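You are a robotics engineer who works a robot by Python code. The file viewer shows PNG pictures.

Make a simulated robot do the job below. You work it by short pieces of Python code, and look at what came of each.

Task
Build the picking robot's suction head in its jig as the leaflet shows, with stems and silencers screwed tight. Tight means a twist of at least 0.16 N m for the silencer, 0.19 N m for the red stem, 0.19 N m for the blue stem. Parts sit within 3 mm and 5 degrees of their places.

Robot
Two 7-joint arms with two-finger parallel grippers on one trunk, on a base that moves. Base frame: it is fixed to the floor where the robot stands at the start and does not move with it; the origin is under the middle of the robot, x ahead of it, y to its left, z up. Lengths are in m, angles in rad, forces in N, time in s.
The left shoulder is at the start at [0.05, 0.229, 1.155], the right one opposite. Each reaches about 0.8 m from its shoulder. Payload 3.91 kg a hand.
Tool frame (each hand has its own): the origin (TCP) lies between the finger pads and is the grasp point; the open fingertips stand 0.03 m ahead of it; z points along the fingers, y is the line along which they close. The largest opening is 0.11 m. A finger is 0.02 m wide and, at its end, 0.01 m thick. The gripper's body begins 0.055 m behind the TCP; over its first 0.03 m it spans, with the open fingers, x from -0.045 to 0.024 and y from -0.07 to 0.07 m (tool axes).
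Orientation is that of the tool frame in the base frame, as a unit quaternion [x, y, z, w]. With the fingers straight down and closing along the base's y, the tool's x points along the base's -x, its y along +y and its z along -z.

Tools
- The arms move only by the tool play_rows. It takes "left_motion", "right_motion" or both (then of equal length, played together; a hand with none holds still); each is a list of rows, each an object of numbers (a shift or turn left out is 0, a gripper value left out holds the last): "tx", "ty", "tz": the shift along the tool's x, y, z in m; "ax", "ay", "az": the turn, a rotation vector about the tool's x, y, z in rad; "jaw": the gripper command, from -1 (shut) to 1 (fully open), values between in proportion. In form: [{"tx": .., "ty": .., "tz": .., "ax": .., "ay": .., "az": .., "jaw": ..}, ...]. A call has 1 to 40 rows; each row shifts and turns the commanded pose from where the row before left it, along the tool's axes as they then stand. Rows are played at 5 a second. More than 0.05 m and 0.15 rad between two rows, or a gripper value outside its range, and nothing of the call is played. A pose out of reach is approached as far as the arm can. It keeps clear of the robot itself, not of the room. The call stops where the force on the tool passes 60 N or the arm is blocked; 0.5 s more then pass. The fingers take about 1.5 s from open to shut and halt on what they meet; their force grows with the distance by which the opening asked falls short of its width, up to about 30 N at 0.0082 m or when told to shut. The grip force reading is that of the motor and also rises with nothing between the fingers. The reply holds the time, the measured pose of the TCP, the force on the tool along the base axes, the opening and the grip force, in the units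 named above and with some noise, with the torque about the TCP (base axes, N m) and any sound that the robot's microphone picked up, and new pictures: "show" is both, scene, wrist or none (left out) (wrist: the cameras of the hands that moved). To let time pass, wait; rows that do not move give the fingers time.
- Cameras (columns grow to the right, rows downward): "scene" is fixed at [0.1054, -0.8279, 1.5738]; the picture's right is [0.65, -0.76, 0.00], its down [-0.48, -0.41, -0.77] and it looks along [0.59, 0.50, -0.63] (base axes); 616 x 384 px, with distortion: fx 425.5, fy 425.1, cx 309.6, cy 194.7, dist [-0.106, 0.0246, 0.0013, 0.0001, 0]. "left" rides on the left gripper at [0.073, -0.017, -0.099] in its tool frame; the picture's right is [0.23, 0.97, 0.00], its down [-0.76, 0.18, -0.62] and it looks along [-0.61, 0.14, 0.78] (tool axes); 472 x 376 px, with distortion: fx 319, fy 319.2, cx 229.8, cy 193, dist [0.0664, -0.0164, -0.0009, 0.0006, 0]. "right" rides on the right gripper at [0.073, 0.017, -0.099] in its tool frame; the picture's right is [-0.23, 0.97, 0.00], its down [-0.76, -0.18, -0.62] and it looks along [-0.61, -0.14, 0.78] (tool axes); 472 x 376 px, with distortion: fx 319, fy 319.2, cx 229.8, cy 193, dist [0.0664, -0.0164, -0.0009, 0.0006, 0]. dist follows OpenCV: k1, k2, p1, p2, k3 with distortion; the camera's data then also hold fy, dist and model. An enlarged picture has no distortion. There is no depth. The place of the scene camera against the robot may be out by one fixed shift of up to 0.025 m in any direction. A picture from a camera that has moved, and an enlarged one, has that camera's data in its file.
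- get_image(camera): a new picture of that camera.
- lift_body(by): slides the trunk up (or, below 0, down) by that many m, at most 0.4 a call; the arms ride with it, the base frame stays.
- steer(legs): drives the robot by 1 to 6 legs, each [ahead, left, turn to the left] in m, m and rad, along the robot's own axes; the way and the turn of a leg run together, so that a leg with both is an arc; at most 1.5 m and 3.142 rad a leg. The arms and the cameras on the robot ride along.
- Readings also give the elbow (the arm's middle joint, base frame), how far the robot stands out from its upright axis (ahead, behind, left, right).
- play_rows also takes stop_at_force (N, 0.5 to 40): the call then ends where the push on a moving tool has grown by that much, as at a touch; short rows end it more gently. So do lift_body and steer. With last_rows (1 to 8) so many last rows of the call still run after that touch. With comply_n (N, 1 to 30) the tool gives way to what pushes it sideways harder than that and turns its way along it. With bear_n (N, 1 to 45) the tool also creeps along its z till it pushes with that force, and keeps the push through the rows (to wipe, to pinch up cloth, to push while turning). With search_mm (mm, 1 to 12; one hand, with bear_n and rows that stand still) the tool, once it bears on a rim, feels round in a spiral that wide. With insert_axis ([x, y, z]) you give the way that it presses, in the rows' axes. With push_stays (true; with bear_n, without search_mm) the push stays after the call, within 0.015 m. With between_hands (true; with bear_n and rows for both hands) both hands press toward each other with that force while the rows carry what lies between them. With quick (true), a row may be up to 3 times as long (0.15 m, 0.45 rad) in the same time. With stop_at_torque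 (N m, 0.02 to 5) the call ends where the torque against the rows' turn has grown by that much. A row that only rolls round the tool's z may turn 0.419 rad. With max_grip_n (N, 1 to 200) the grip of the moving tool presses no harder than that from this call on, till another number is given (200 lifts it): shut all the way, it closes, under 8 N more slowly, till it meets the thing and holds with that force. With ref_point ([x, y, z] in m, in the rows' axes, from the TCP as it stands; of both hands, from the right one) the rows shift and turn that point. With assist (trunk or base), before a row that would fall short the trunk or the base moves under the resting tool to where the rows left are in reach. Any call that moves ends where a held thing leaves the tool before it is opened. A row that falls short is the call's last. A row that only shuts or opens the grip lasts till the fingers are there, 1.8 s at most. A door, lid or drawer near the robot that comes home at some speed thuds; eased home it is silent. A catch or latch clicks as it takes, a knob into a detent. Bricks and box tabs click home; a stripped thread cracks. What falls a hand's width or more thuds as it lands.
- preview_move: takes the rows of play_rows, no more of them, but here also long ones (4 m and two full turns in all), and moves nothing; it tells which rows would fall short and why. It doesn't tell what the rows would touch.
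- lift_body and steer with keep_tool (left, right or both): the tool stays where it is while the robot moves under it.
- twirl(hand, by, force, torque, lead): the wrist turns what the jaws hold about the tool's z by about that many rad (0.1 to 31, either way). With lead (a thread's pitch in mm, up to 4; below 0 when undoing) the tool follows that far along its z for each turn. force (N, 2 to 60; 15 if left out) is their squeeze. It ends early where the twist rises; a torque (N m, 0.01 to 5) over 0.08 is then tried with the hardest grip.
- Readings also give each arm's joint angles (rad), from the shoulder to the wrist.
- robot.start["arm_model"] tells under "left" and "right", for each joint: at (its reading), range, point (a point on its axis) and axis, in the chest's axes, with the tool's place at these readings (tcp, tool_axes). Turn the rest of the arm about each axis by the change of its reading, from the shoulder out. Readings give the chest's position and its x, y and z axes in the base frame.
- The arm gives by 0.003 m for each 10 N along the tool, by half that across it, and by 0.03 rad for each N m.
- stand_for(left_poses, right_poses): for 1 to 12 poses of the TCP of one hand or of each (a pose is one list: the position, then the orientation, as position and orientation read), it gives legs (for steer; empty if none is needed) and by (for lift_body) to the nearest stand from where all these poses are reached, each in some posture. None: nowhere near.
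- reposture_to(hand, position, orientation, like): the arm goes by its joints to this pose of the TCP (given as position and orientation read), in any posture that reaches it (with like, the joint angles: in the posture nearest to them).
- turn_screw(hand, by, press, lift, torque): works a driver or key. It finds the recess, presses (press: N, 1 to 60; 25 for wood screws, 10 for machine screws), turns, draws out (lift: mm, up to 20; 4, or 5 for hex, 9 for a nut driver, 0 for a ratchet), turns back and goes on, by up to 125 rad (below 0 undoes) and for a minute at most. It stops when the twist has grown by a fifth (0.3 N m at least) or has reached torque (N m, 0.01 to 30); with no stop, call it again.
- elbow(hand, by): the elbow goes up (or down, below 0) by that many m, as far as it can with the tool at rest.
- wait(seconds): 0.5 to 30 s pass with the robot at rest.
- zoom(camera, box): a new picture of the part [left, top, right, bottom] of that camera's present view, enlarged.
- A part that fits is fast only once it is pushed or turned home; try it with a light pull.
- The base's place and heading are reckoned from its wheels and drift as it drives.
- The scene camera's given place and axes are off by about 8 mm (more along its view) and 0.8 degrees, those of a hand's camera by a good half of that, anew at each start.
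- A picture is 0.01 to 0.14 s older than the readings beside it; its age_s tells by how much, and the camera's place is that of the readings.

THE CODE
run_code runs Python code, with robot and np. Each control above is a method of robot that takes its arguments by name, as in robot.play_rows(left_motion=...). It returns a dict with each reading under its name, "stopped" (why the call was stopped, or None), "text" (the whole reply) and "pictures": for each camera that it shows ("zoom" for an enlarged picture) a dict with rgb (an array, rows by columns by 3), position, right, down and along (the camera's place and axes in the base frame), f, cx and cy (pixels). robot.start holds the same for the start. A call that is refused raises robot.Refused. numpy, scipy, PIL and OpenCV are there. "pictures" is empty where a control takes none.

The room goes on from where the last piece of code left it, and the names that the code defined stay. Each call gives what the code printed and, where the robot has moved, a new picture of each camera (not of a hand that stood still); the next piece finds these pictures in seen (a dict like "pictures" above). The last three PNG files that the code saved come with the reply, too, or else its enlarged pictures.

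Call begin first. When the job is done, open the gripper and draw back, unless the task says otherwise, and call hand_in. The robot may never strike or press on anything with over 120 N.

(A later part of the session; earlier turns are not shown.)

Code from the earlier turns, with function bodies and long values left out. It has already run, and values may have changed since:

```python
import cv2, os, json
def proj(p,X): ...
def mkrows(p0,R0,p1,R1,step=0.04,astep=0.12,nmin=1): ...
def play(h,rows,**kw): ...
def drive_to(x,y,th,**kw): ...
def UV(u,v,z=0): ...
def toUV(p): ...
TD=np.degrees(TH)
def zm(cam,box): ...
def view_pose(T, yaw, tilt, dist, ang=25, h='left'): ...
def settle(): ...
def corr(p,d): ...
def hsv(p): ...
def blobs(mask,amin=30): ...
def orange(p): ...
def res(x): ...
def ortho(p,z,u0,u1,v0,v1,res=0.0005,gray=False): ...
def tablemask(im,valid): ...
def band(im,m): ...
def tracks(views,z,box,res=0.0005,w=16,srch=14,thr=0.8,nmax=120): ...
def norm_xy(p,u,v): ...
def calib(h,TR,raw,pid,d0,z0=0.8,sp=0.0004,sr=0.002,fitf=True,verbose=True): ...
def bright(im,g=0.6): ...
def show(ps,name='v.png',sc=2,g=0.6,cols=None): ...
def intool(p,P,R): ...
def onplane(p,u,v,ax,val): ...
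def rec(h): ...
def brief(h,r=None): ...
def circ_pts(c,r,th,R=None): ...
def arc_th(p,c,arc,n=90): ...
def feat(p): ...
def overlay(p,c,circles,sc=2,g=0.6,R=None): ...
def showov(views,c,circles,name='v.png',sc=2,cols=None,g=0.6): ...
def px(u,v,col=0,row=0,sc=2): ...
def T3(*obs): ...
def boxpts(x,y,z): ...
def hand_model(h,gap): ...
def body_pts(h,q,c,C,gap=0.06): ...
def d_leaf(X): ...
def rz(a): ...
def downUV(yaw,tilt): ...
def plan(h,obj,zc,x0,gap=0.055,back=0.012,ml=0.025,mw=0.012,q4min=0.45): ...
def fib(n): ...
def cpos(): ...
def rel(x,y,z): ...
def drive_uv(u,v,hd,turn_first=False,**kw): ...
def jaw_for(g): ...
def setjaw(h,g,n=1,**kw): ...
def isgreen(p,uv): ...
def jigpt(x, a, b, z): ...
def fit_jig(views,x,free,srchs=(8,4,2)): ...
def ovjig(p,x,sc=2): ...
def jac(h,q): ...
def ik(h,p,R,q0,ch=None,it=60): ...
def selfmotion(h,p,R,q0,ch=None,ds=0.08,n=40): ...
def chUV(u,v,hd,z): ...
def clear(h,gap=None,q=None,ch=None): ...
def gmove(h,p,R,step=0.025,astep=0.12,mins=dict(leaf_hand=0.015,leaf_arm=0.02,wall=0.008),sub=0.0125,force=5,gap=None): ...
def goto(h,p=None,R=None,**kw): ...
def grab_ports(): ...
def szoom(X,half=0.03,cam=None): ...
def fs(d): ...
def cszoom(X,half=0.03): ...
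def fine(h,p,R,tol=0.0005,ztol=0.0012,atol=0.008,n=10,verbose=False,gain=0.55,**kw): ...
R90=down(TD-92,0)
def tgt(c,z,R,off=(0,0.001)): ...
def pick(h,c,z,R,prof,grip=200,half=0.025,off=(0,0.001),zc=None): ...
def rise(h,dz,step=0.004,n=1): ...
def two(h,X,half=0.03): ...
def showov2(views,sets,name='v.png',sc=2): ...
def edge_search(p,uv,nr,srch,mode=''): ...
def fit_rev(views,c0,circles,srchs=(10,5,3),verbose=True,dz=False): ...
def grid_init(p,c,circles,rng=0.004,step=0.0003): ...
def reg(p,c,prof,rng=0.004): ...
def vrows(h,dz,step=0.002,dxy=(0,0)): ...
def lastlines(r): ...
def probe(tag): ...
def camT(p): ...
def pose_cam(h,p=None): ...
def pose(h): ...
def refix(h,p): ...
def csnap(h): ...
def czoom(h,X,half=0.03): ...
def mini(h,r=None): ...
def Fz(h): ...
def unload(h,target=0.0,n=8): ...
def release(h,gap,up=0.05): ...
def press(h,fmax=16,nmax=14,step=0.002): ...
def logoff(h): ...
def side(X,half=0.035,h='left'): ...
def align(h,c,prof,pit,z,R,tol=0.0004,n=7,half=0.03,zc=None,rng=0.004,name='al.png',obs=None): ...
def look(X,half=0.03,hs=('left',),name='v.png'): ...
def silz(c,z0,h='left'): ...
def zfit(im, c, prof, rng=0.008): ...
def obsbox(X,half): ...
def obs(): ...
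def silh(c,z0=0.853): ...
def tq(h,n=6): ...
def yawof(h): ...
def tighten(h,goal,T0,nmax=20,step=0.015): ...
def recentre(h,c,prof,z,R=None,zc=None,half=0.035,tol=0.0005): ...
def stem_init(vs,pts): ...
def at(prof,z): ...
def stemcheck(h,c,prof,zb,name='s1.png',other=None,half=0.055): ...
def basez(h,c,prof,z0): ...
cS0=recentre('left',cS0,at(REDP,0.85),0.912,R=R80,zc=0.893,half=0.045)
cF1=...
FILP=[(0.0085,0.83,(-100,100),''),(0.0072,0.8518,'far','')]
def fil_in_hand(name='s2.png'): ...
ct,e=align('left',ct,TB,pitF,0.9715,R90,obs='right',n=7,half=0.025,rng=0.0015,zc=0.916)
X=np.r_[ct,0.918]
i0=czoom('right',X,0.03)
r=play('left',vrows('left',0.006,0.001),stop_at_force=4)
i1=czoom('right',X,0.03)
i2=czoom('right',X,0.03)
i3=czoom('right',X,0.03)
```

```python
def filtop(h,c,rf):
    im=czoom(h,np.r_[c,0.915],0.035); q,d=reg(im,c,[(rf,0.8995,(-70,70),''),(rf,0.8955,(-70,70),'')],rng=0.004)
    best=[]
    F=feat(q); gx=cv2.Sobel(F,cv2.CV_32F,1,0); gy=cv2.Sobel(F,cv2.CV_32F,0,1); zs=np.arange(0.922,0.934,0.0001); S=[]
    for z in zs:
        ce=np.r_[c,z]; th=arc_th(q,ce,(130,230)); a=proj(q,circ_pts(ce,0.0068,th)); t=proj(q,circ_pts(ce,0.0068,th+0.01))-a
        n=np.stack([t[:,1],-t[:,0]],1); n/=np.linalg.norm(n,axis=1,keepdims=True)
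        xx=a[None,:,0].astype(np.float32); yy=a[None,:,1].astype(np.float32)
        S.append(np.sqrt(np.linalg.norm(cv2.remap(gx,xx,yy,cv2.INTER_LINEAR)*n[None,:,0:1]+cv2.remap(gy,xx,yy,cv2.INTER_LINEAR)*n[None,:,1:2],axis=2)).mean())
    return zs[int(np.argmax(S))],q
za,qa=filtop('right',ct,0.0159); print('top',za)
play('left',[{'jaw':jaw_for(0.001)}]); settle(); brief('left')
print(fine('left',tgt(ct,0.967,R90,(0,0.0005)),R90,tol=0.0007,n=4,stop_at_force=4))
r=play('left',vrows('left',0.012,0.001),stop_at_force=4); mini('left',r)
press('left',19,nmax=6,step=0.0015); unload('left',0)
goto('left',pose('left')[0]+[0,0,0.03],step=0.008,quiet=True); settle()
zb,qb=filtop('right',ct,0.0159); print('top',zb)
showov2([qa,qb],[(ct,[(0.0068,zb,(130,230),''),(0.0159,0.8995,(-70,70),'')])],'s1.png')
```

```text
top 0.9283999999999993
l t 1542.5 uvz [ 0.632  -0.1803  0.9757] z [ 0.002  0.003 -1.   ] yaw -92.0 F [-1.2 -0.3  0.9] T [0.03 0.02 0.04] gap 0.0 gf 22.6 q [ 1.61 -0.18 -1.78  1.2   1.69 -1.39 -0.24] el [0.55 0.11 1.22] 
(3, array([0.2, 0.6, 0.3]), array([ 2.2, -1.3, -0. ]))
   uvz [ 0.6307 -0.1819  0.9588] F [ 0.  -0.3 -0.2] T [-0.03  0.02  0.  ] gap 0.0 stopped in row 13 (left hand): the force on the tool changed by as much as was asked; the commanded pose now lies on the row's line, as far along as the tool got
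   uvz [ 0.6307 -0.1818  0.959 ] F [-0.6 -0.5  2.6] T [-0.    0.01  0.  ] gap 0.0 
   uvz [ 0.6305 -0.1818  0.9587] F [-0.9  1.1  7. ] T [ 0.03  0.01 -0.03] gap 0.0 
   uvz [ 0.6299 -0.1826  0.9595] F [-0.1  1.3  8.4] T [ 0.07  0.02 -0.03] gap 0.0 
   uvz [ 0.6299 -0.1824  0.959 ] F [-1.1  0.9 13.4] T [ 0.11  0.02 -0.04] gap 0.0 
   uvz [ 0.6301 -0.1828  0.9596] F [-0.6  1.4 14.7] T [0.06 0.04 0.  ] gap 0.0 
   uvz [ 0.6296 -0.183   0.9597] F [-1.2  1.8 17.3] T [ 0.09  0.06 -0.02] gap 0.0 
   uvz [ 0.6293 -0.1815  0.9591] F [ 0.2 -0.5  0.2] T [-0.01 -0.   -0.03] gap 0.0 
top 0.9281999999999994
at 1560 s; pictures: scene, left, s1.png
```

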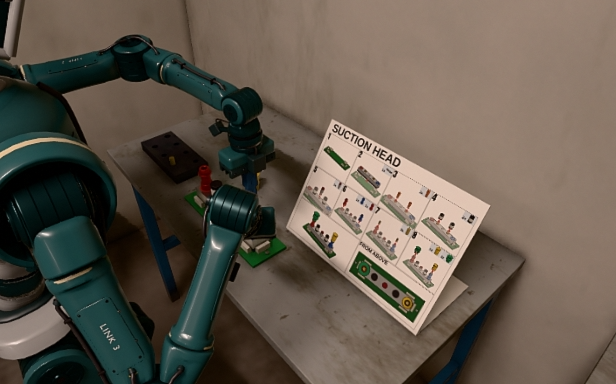

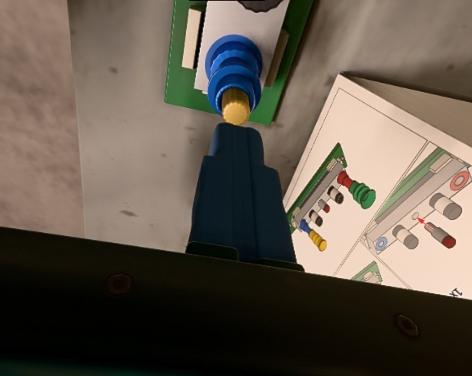

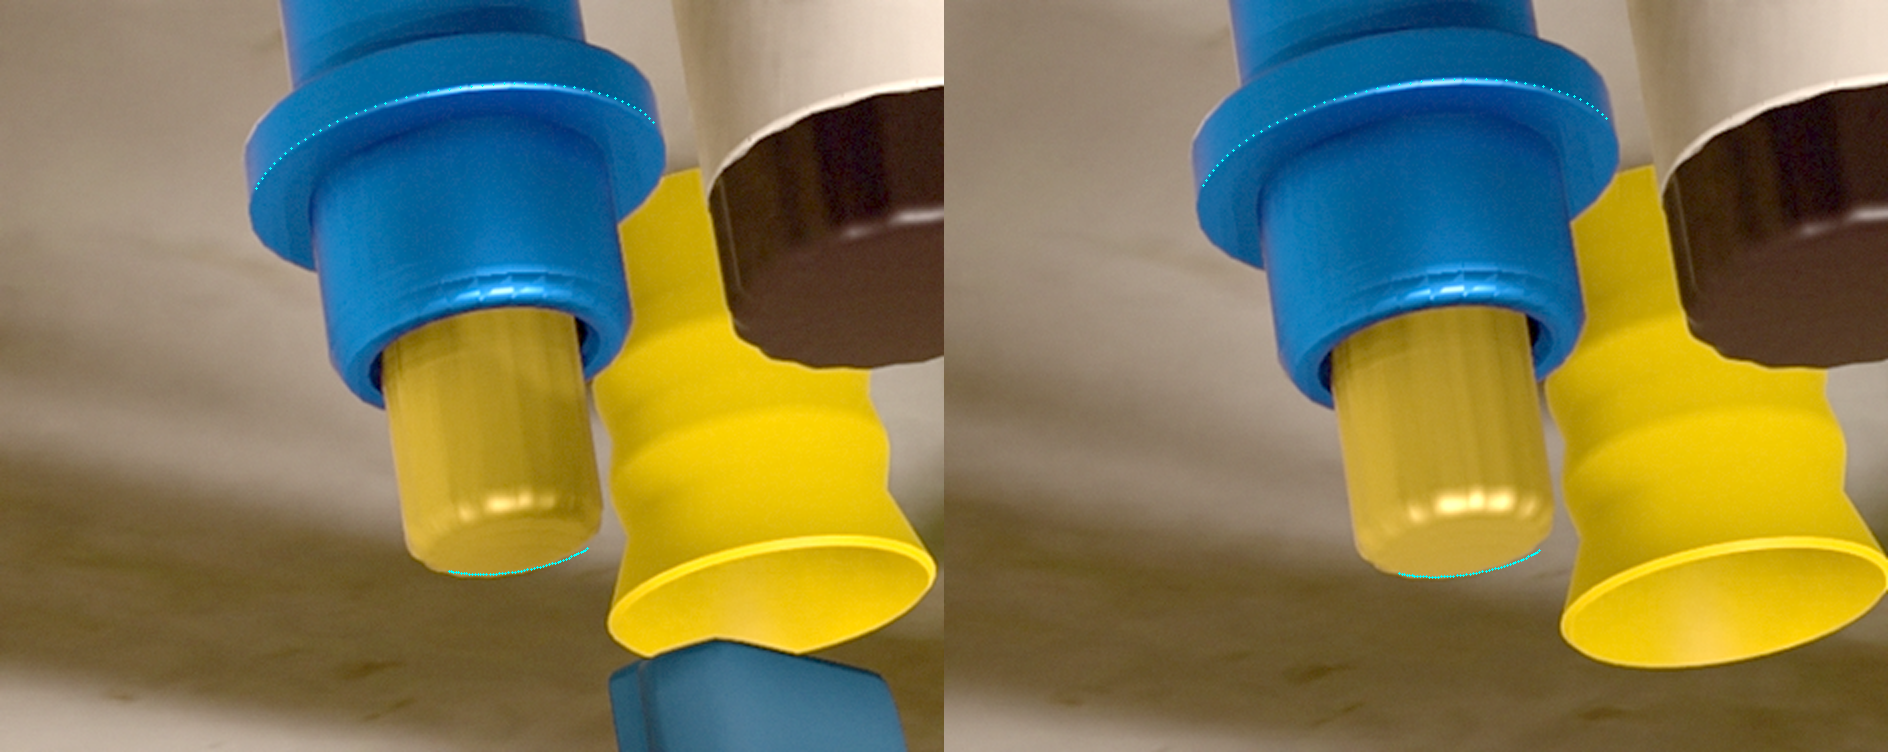

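```python
CT4=np.array(ct)
goto('left',pose('left')[0]+[0,0,0.02],step=0.01,jaw=jaw_for(0.03),quiet=True)
goto('left',UV(0.64,0.1,1.01),R90,step=0.03)
goto('left',np.r_[cF1,0.97],R90,step=0.03)
goto('left',np.r_[cF1,0.90],R90,step=0.01,stop_at_force=4); settle()
v=czoom('left',np.r_[cF1,0.842],0.022); cF1,_=fit_rev([v],grid_init(v,cF1,FILP,0.004),FILP,srchs=(6,3))
cg,Pg,Rg=pick('left',cF1,0.870,R90,FILP,half=0.022,off=(0,0.0005),zc=0.842)
rise('left',0.03,n=3)
pitF=fil_in_hand()
```

```text
l t 1563.3 uvz [0.6404 0.0994 1.0096] z [ 0.001  0.001 -1.   ] yaw -92.0 F [ 1.  -0.5  0.3] T [0.02 0.   0.03] gap 0.03 gf 0.1 q [ 1.73  0.69 -1.78  1.86  1.66 -1.44 -0.47] el [0.5  0.36 1.24] 
l t 1564.9 uvz [0.6346 0.2411 0.9696] z [-0.005 -0.002 -1.   ] yaw -92.0 F [ 0.1 -0.4 -1.1] T [-0.03  0.03  0.01] gap 0.03 gf 0.1 q [ 1.68  1.06 -1.85  1.88  1.57 -1.38 -0.8 ] el [0.42 0.44 1.22] 
l t 1568.2 uvz [0.6342 0.2417 0.9007] z [ 0.001  0.002 -1.   ] yaw -92.0 F [-0.2  0.2  0. ] T [-0.01  0.02  0.  ] gap 0.03 gf 0.1 q [ 1.54  1.02 -1.9   1.82  1.46 -1.23 -0.78] el [0.43 0.44 1.19] 
axis uv [0.6359 0.2412] circles [(0.0085, 0.83), (0.0072, 0.8518)] med res 0.52
(0, array([0.3, 0.3, 1. ]), array([ 1. , -3.1, -0.5]))
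before grip, in tool [0.0003 0.0005 0.021 ]
l t 1571.9 uvz [0.6355 0.2406 0.8698] z [-0.004 -0.003 -1.   ] yaw -92.0 F [0.8 0.1 0.6] T [ 0.02 -0.04  0.02] gap 0.0136 gf 29.4 q [ 1.47  0.99 -1.91  1.77  1.43 -1.17 -0.79] el [0.43 0.43 1.18] 
after grip, in tool [0.0007 0.0001 0.0218]
l t 1572.9 uvz [0.6354 0.2402 0.8799] z [-0.004 -0.004 -1.   ] yaw -92.0 F [ 0.3  0.1 -0.3] T [ 0.04 -0.    0.03] gap 0.0136 gf 29.9 q [ 1.48  1.   -1.9   1.78  1.44 -1.19 -0.79] el [0.43 0.43 1.19] 
l t 1573.8 uvz [0.6356 0.2401 0.8898] z [-0.004 -0.004 -1.   ] yaw -92.0 F [-0.  -0.4 -1. ] T [ 0.   -0.01  0.01] gap 0.0136 gf 29.7 q [ 1.5   1.   -1.89  1.8   1.45 -1.21 -0.79] el [0.43 0.43 1.19] 
l t 1575.3 uvz [0.6342 0.2408 0.898 ] z [-0.007 -0.002 -1.   ] yaw -92.0 F [-0.4 -0.1 -2. ] T [ 0.01 -0.04  0.  ] gap 0.0136 gf 30.6 q [ 1.51  1.02 -1.88  1.81  1.46 -1.24 -0.8 ] el [0.43 0.43 1.19] 
 in tool [0.0011 0.0006 0.018 ] res 0.82
 in tool [0.0009 0.0006 0.049 ] res 0.24
at 1576 s; pictures: scene, left, pick.png, s2.png
```

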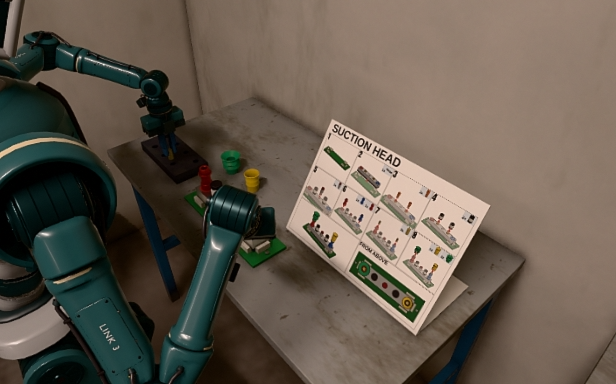

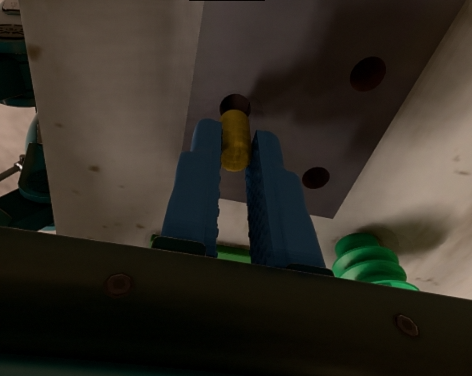

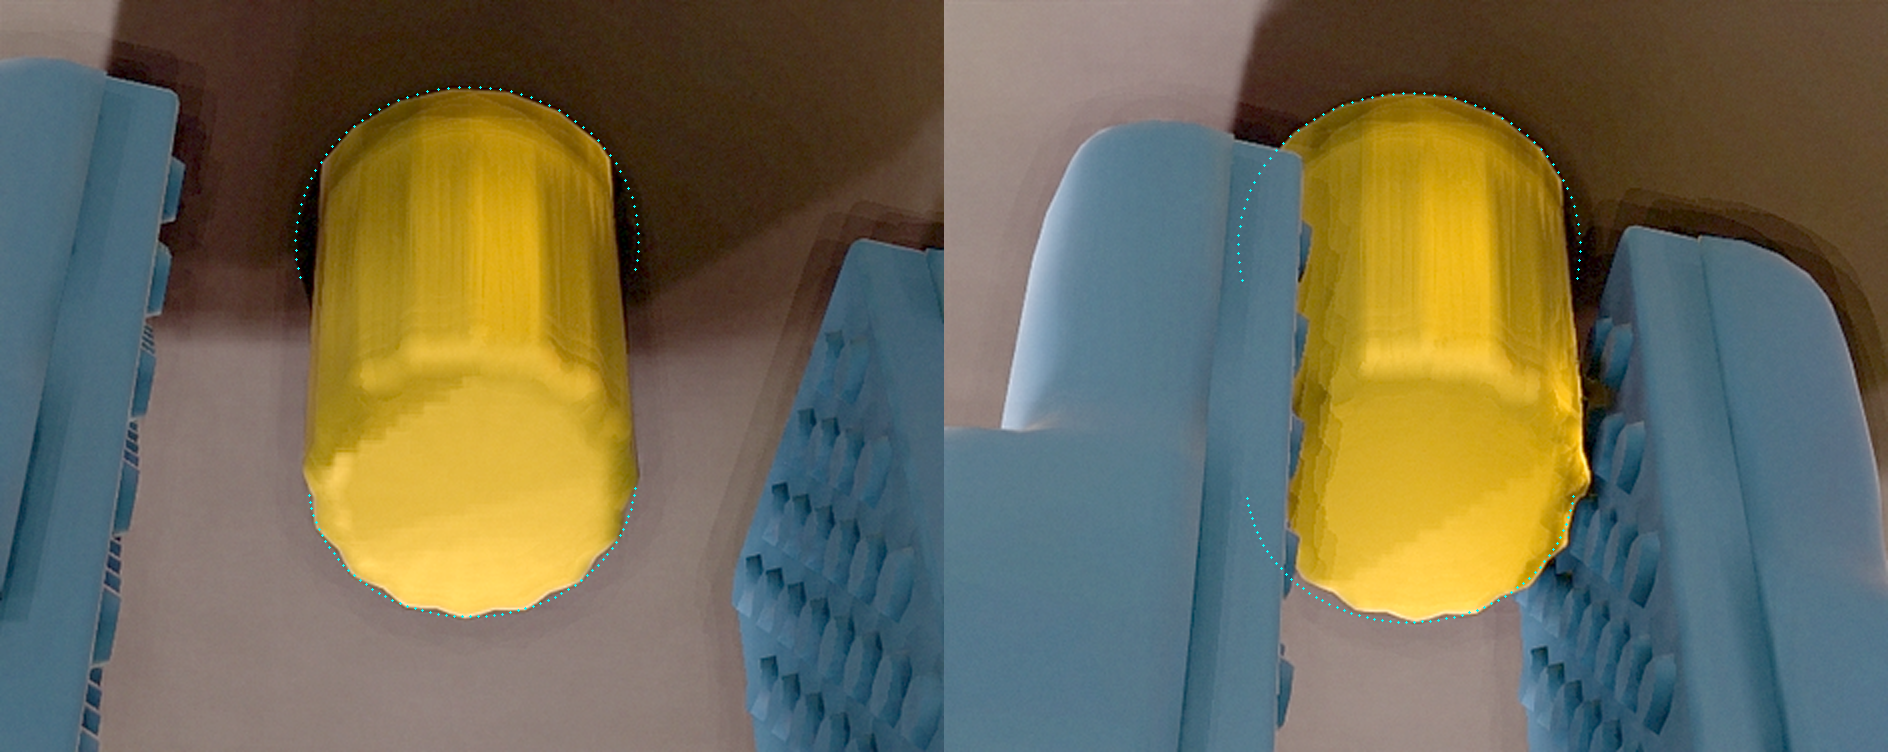

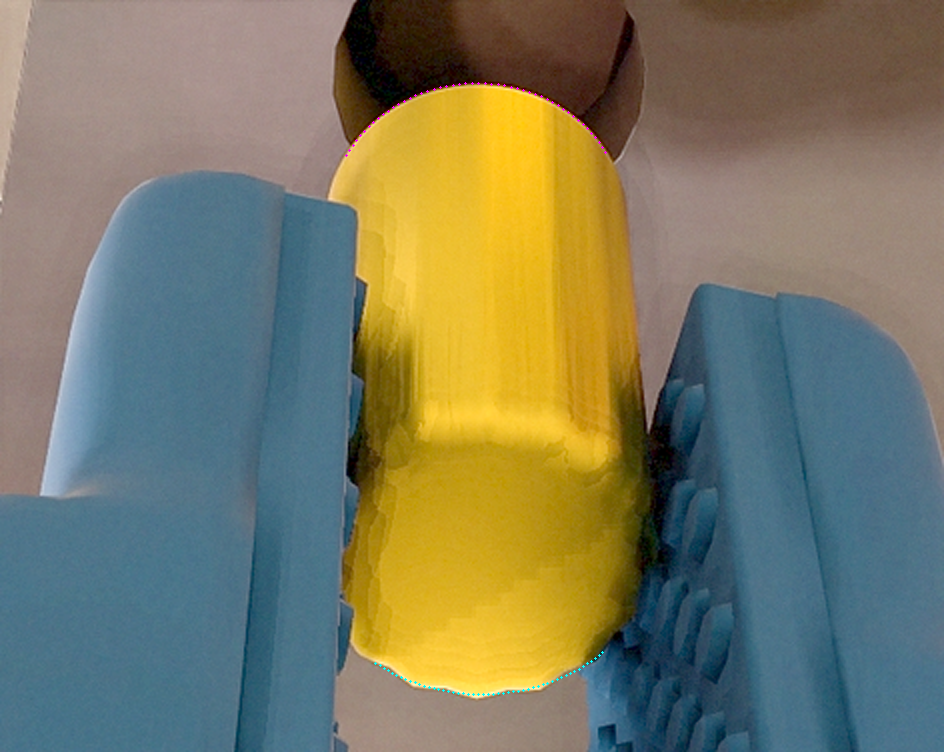

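```python
rise('left',0.11,step=0.015)
T=np.r_[cS0,0.90]
p,Rv=view_pose(T,TD+52,-35,0.31,ang=28,h='right'); p0,R0=pose('right')
tx=robot.preview_move(right_motion=mkrows(p0,R0,p,Rv,0.02,0.12))['text']; print(tx[:200])
if 'every row' in tx: goto('right',p,Rv,step=0.02)
print(clear('right'))
goto('left',np.r_[cS0,1.01],R90,step=0.025)
goto('left',np.r_[cS0,0.988],R90,step=0.008,stop_at_force=4); settle()
TR=[(0.0081,0.9136,(-75,75),''),(0.0174,0.8997,(-70,70),'')]
ct,e=align('left',cS0,TR,pitF,0.985,R90,obs='right',n=1,half=0.03,rng=0.003,zc=0.912)
ct,e=align('left',ct,TR,pitF,0.9715,R90,obs='right',n=7,half=0.028,rng=0.0015,zc=0.912)
```

```text
l t 1580.6 uvz [0.6344 0.2404 1.0086] z [-0.003 -0.004 -1.   ] yaw -92.0 F [-0.9  0.5  0.4] T [ 0.03  0.01 -0.04] gap 0.0136 gf 30.4 q [ 1.7   1.07 -1.75  1.88  1.61 -1.48 -0.81] el [0.41 0.44 1.22] 
right hand would fall short: row 4, 7 (row 4: joint 4 at its end (1 is at the shoulder); short by 0.01 m and 0.0 rad; another posture of the arm reaches the last pose; with assist the robot looks for 
{'leaf_hand': 0.198, 'leaf_arm': 0.349, 'wall': 0.505, 'low': 0.08}
l t 1582.6 uvz [0.639  0.0441 1.0091] z [ 0.     0.001 -1.   ] yaw -91.9 F [ 0.5 -0.  -1. ] T [-0.03 -0.02 -0.04] gap 0.0136 gf 29.9 q [ 1.68  0.53 -1.73  1.79  1.64 -1.45 -0.36] el [0.52 0.32 1.24] 
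l t 1583.9 uvz [0.6398 0.0442 0.9884] z [ 0.001  0.001 -1.   ] yaw -92.0 F [-0.7 -0.3  0. ] T [-0.01 -0.03  0.02] gap 0.0136 gf 29.5 q [ 1.65  0.53 -1.75  1.79  1.6  -1.42 -0.36] el [0.52 0.32 1.23] 
  port [0.6391 0.0442] res 0.30 err mm [-1.4 -0.9 -3.5] mrad [ 2. -0. -0.]
  port [0.6392 0.0443] res 0.28 err mm [-0.6  0.1 -0.1] mrad [ 2. -0.  1.]
  port [0.6391 0.0443] res 0.32 err mm [ -0.7   0.1 -13.6] mrad [ 2. -0.  1.]
  port [0.6393 0.0446] res 0.29 err mm [-0.6  0.3 -4.6] mrad [ 2. -1.  1.]
  port [0.6391 0.0445] res 0.30 err mm [ 0.8  0.3 -1.6] mrad [ 2. -1. -1.]
  port [0.6395 0.0445] res 0.35 err mm [ 0.2 -0.3  0.4] mrad [ 2. -1.  0.]
at 1590 s; pictures: scene, left, al.png
```

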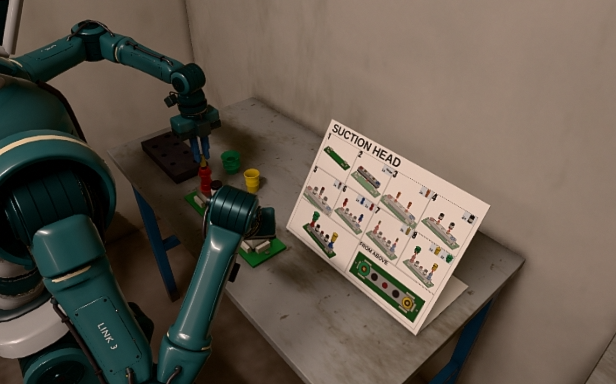

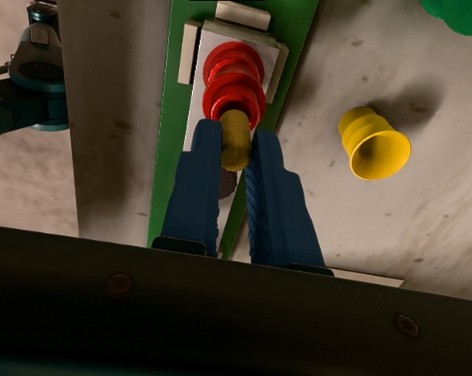

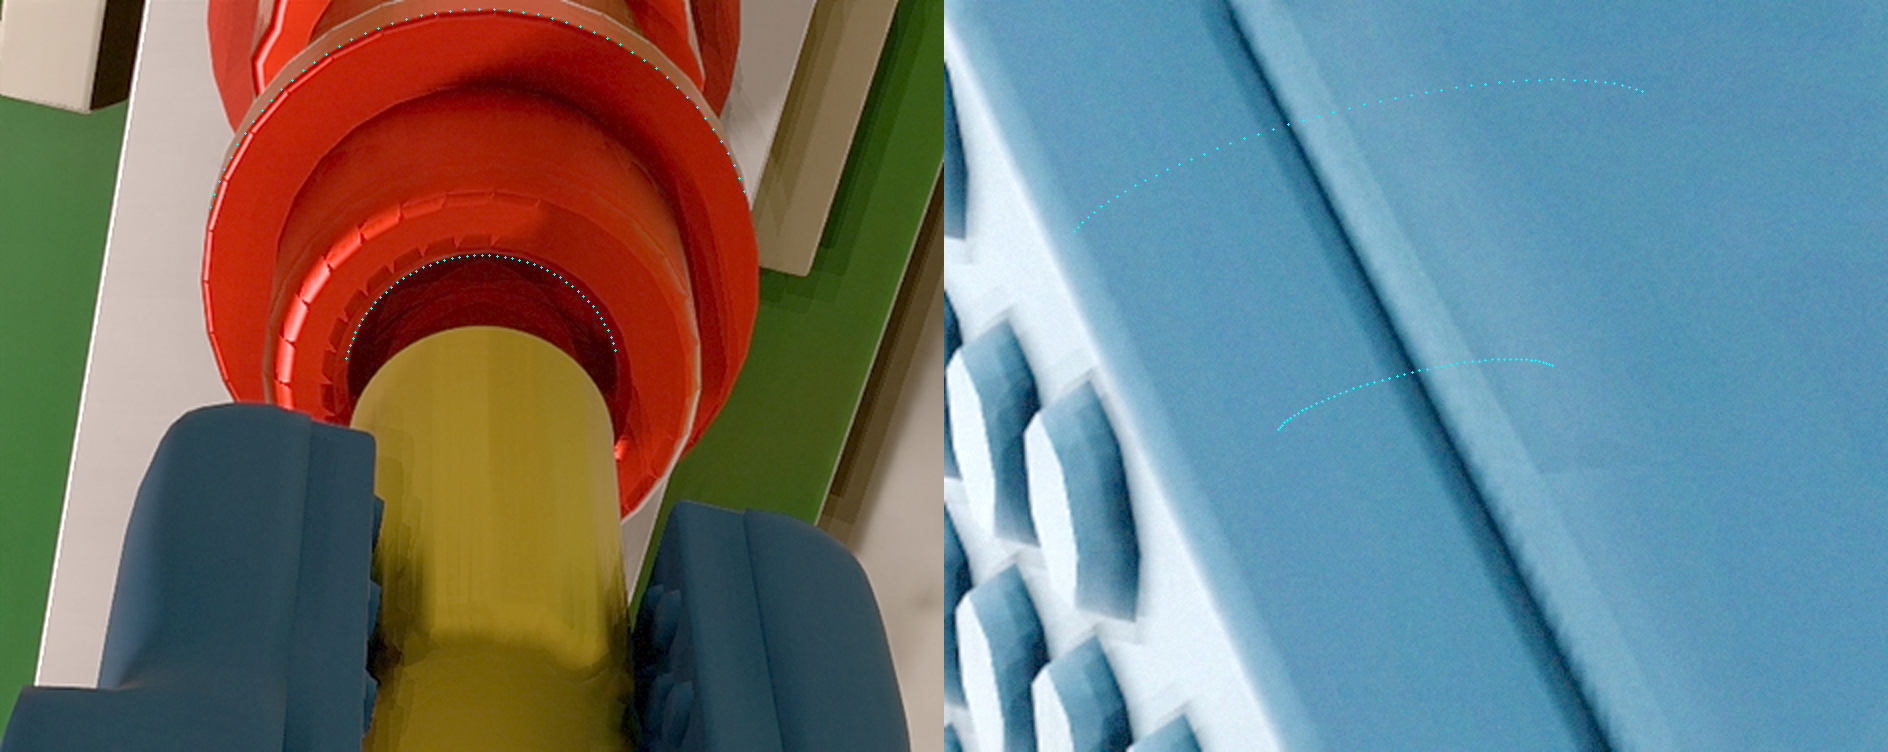

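```python
T=np.r_[cS0,0.895]
p,Rv=view_pose(T,TD+54,-32,0.31,ang=28,h='right'); p0,R0=pose('right')
pm=UV(0.55,-0.24,0.98); pm2=UV(0.553,-0.15,0.98)
tx=robot.preview_move(right_motion=mkrows(p0,R0,pm,Rv,0.02,0.12)+mkrows(pm,Rv,pm2,Rv,0.02,0.12)+mkrows(pm2,Rv,p,Rv,0.02,0.12))['text']; print(toUV(p),tx[:200])
if 'every row' in tx:
    goto('right',pm,Rv,step=0.02); goto('right',pm2,Rv,step=0.02); goto('right',p,Rv,step=0.02); print(clear('right'))
    ct,e=align('left',ct,TR,pitF,0.9715,R90,obs='right',n=4,half=0.028,rng=0.0015,zc=0.912)
```

```text
[ 0.548  -0.079   1.0044] right hand would fall short: row 12, 13 (row 12: joint 6, 7 at its end (1 is at the shoulder); short by 0.011 m and 0.0 rad; another posture of the arm reaches the last pose; with assist the robot loo
at 1590 s; pictures: scene
```

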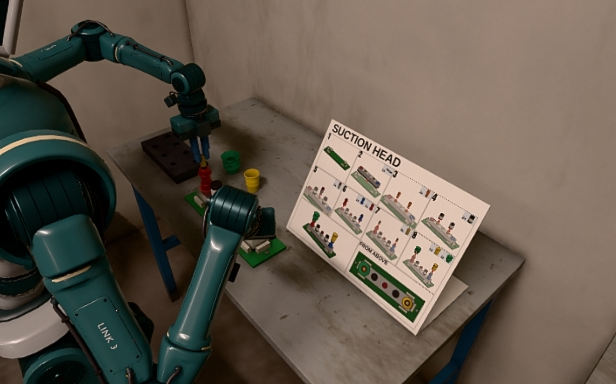

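```python
p0,R0=pose('right')
for yaw,tl,d in ((60,-36,0.32),(64,-36,0.32),(68,-36,0.32),(68,-32,0.32),(72,-36,0.33)):
    p,Rv=view_pose(T,TD+yaw,tl,d,ang=28,h='right'); pm=UV(0.555,-0.24,0.99)
    tx=robot.preview_move(right_motion=mkrows(p0,R0,pm,Rv,0.02,0.12)+mkrows(pm,Rv,p,Rv,0.02,0.12))['text']; print(yaw,tl,toUV(p),tx[:120])
    if 'every row' in tx:
        goto('right',pm,Rv,step=0.02); goto('right',p,Rv,step=0.02); print(clear('right'))
        ct,e=align('left',ct,TR,pitF,0.9715,R90,obs='right',n=4,half=0.028,rng=0.0015,zc=0.912)
        break
```

```text
60 -36 [ 0.5528 -0.1016  0.9978] every row is in reach
r t 1591.4 uvz [ 0.5542 -0.2393  0.9904] z [ 0.291  0.511 -0.809] yaw 60.2 F [-0.2 -0.1  0.5] T [-0.01 -0.02  0.  ] gap 0.0797 gf 0.1 q [ 0.1   0.55  0.02  2.39 -2.05  1.77  2.78] el [ 0.3  -0.44  0.95] 
r t 1593.2 uvz [ 0.5526 -0.1009  0.9982] z [ 0.292  0.511 -0.809] yaw 60.1 F [ 0.7 -1.2  0.3] T [-0.02 -0.01  0.06] gap 0.0797 gf 0.0 q [ 0.31  0.2  -0.44  2.38 -2.47  1.89  3.01] el [ 0.36 -0.33  0.92] 
{'leaf_hand': 0.186, 'leaf_arm': 0.3, 'wall': 0.483, 'low': 0.05}
  port [0.6383 0.0447] res 0.24 err mm [ 0.2 -0.5 -0.4] mrad [ 1. -1. -1.]
  port [0.6387 0.0448] res 0.26 err mm [ 0.3 -0.5 -0.4] mrad [ 2. -2. -1.]
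  port [0.6385 0.0456] res 0.24 err mm [-0.5  0.4  0.1] mrad [ 0. -2.  1.]
  port [0.6386 0.0447] res 0.18 err mm [ 0.3 -0.6 -0.4] mrad [ 2. -2. -1.]
  port [0.639  0.0455] res 0.23 err mm [0.2 1.1 0. ] mrad [ 1. -2.  1.]
at 1598 s; pictures: scene, right, al.png
```

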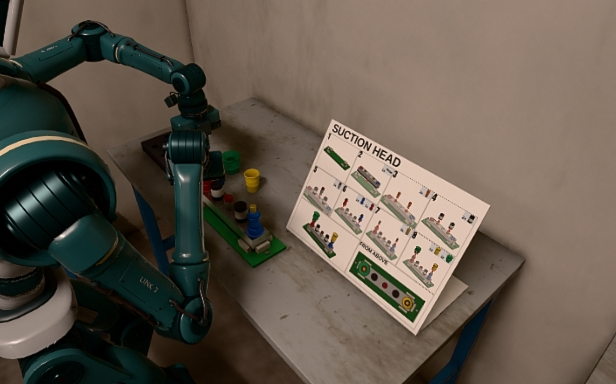

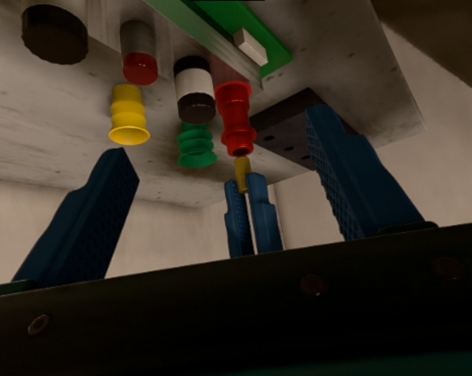

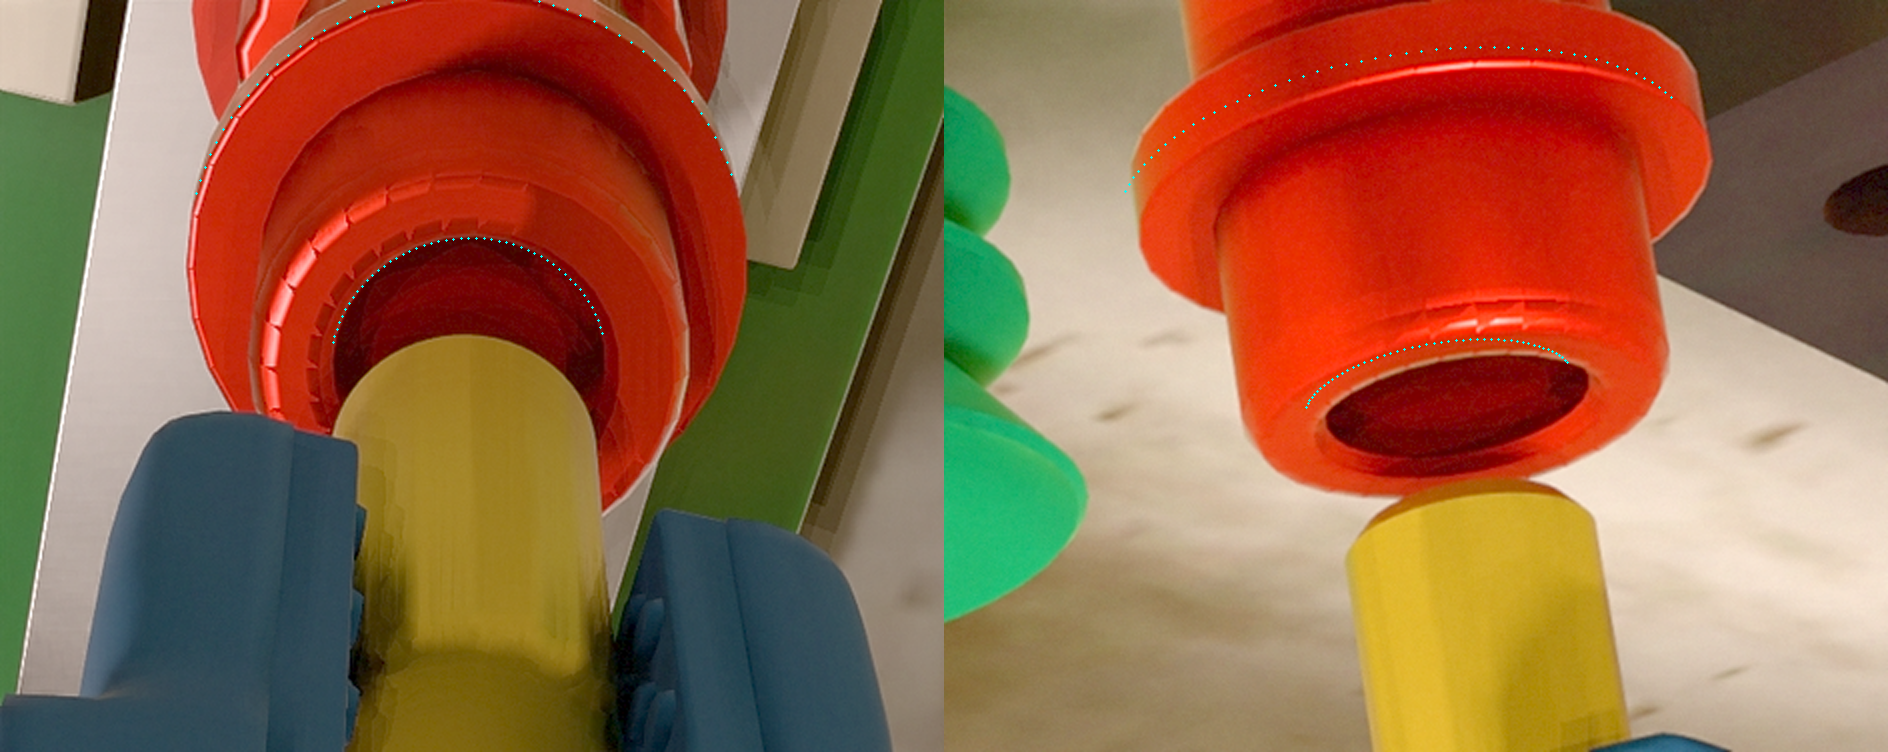

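```python
ct,e=align('left',ct,TR,pitF,0.9705,R90,obs='right',n=5,half=0.028,rng=0.0015,zc=0.912,tol=0.0005)
if np.linalg.norm(e[:2])<0.0007:
    r=play('left',vrows('left',pose('left')[0][2]-0.9445,0.001),stop_at_force=4); mini('left',r); settle(); mini('left')
X=np.r_[ct,0.918]
show([czoom('left',X,0.025),czoom('right',X,0.03)],'s1.png')
```

```text
port [0.639  0.0454] res 0.26 err mm [ 0.2  1.  -1. ] mrad [ 1. -2.  1.]
  port [0.6393 0.0451] res 0.26 err mm [-0.1 -0.4 -0.2] mrad [ 3. -1.  1.]
   uvz [0.6383 0.0438 0.9476] F [-0.4 -0.9  0.7] T [ 0.02 -0.01  0.03] gap 0.0136 stopped in row 27 (left hand): the force on the tool changed by as much as was asked; the commanded pose now lies on the row's line, as far along as the tool got
   uvz [0.6381 0.0442 0.9469] F [-0.9  0.1  1. ] T [-0.01  0.01 -0.01] gap 0.0136
at 1606 s; pictures: scene, left, al.png, s1.png
```

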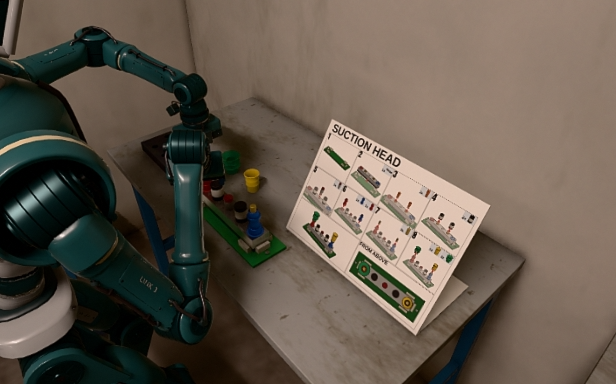

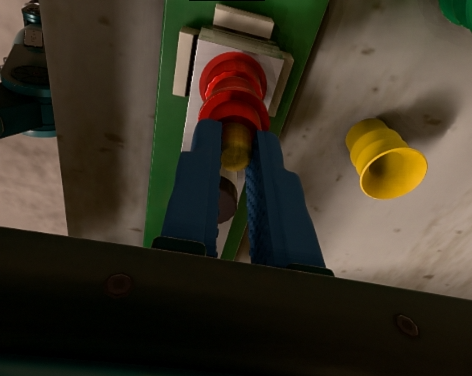

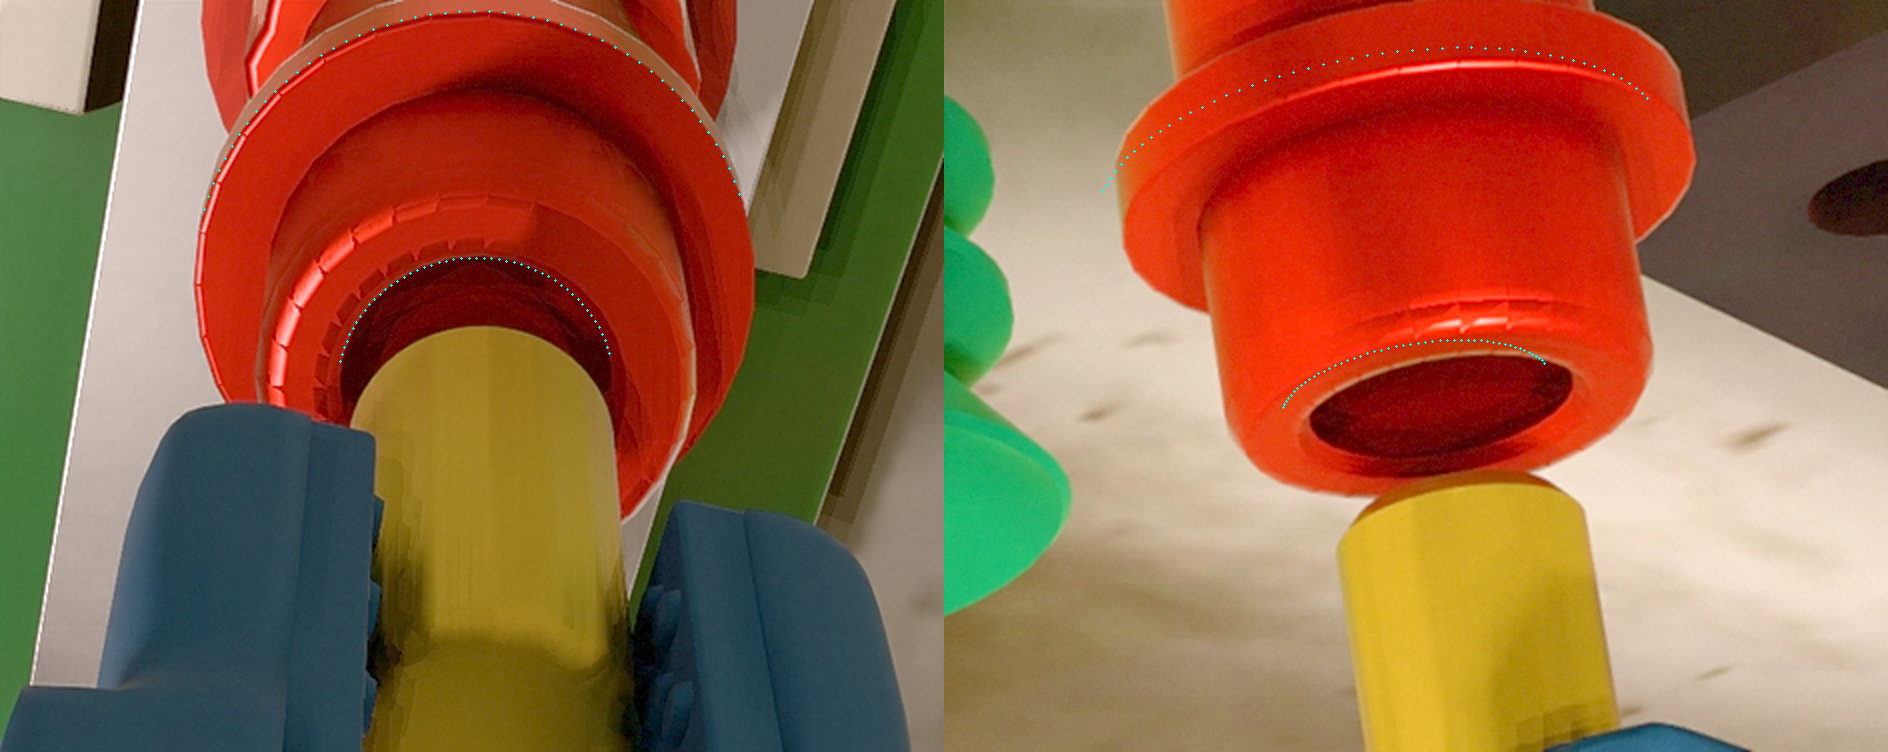

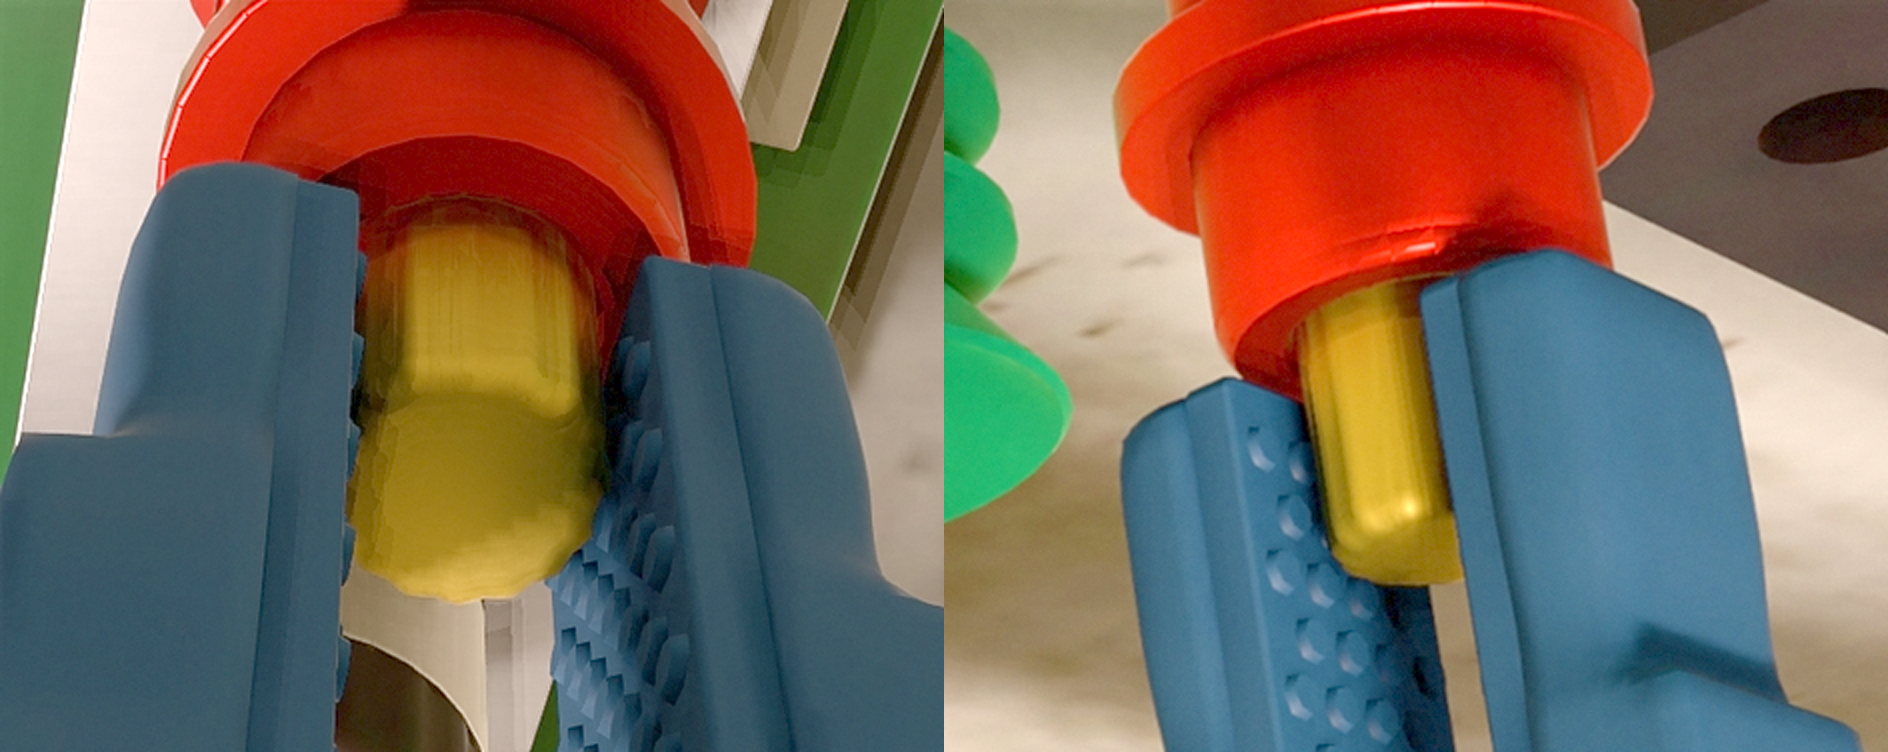

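```python
press('left',9,nmax=5,step=0.0015); unload('left',0.5)
release('left',0.03,0.05); settle()
CT0=np.array(ct)
zb,qb=filtop('right',ct,0.0174); print('top',zb)
showov2([qb,czoom('left',np.r_[ct,0.915],0.03)],[(ct,[(0.0068,zb,(130,230),''),(0.0174,0.8995,(-70,70),'')])],'s2.png')
Xg=UV(0.76,0.122,0.83)
goto('left',UV(0.70,0.10,1.0),R90,step=0.03,jaw=jaw_for(0.085))
goto('left',UV(0.76,0.122,0.96),R90,step=0.02); settle()
vg=[czoom('left',Xg,0.055)]
goto('left',UV(0.76,0.20,0.945),R90,step=0.02); settle()
vg.append(czoom('left',Xg,0.055))
show(vg,'s1.png')
```

```text
uvz [0.6387 0.0445 0.9471] F [ 0.7 -0.1  2.6] T [-0.03  0.01 -0.01] gap 0.0136 
   uvz [0.6388 0.0441 0.9477] F [-0.9  0.6  5.7] T [0.02 0.01 0.02] gap 0.0136 
   uvz [0.6383 0.0441 0.9471] F [-0.2  0.1  8.1] T [0.04 0.05 0.  ] gap 0.0136 
   uvz [0.638  0.0438 0.9472] F [-0.4 -0.2  9.8] T [ 0.04  0.03 -0.03] gap 0.0136 
   uvz [0.6384 0.0436 0.9473] F [ 0.2 -0.8  0.3] T [ 0.02 -0.04 -0.02] gap 0.0136 
   uvz [0.6384 0.0436 0.9473] F [ 0.4 -1.1 -0.1] T [ 0.01 -0.01  0.01] gap 0.0296 
top 0.9283999999999993
l t 1618.1 uvz [0.7017 0.0991 1.001 ] z [-0.    -0.001 -1.   ] yaw -92.2 F [-0.3 -0.5 -0.7] T [ 0.02 -0.01  0.01] gap 0.0845 gf 0.1 q [ 1.65  0.59 -1.73  1.58  1.64 -1.46 -0.63] el [0.52 0.33 1.22] 
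l t 1619.4 uvz [0.7597 0.1232 0.9594] z [-0.001  0.001 -1.   ] yaw -92.0 F [ 0.4 -0.4 -0.3] T [-0.02 -0.    0.02] gap 0.0845 gf 0.1 q [ 1.55  0.5  -1.73  1.26  1.61 -1.41 -0.85] el [0.53 0.31 1.2 ] 
l t 1621.1 uvz [0.759  0.2007 0.945 ] z [ 0.002 -0.    -1.   ] yaw -92.0 F [ 0.2  0.8 -0.3] T [ 0.01 -0.04  0.03] gap 0.0845 gf 0.0 q [ 1.54  0.65 -1.76  1.27  1.61 -1.36 -0.99] el [0.51 0.35 1.2 ]
at 1622 s; pictures: scene, left, s2.png, s1.png
```

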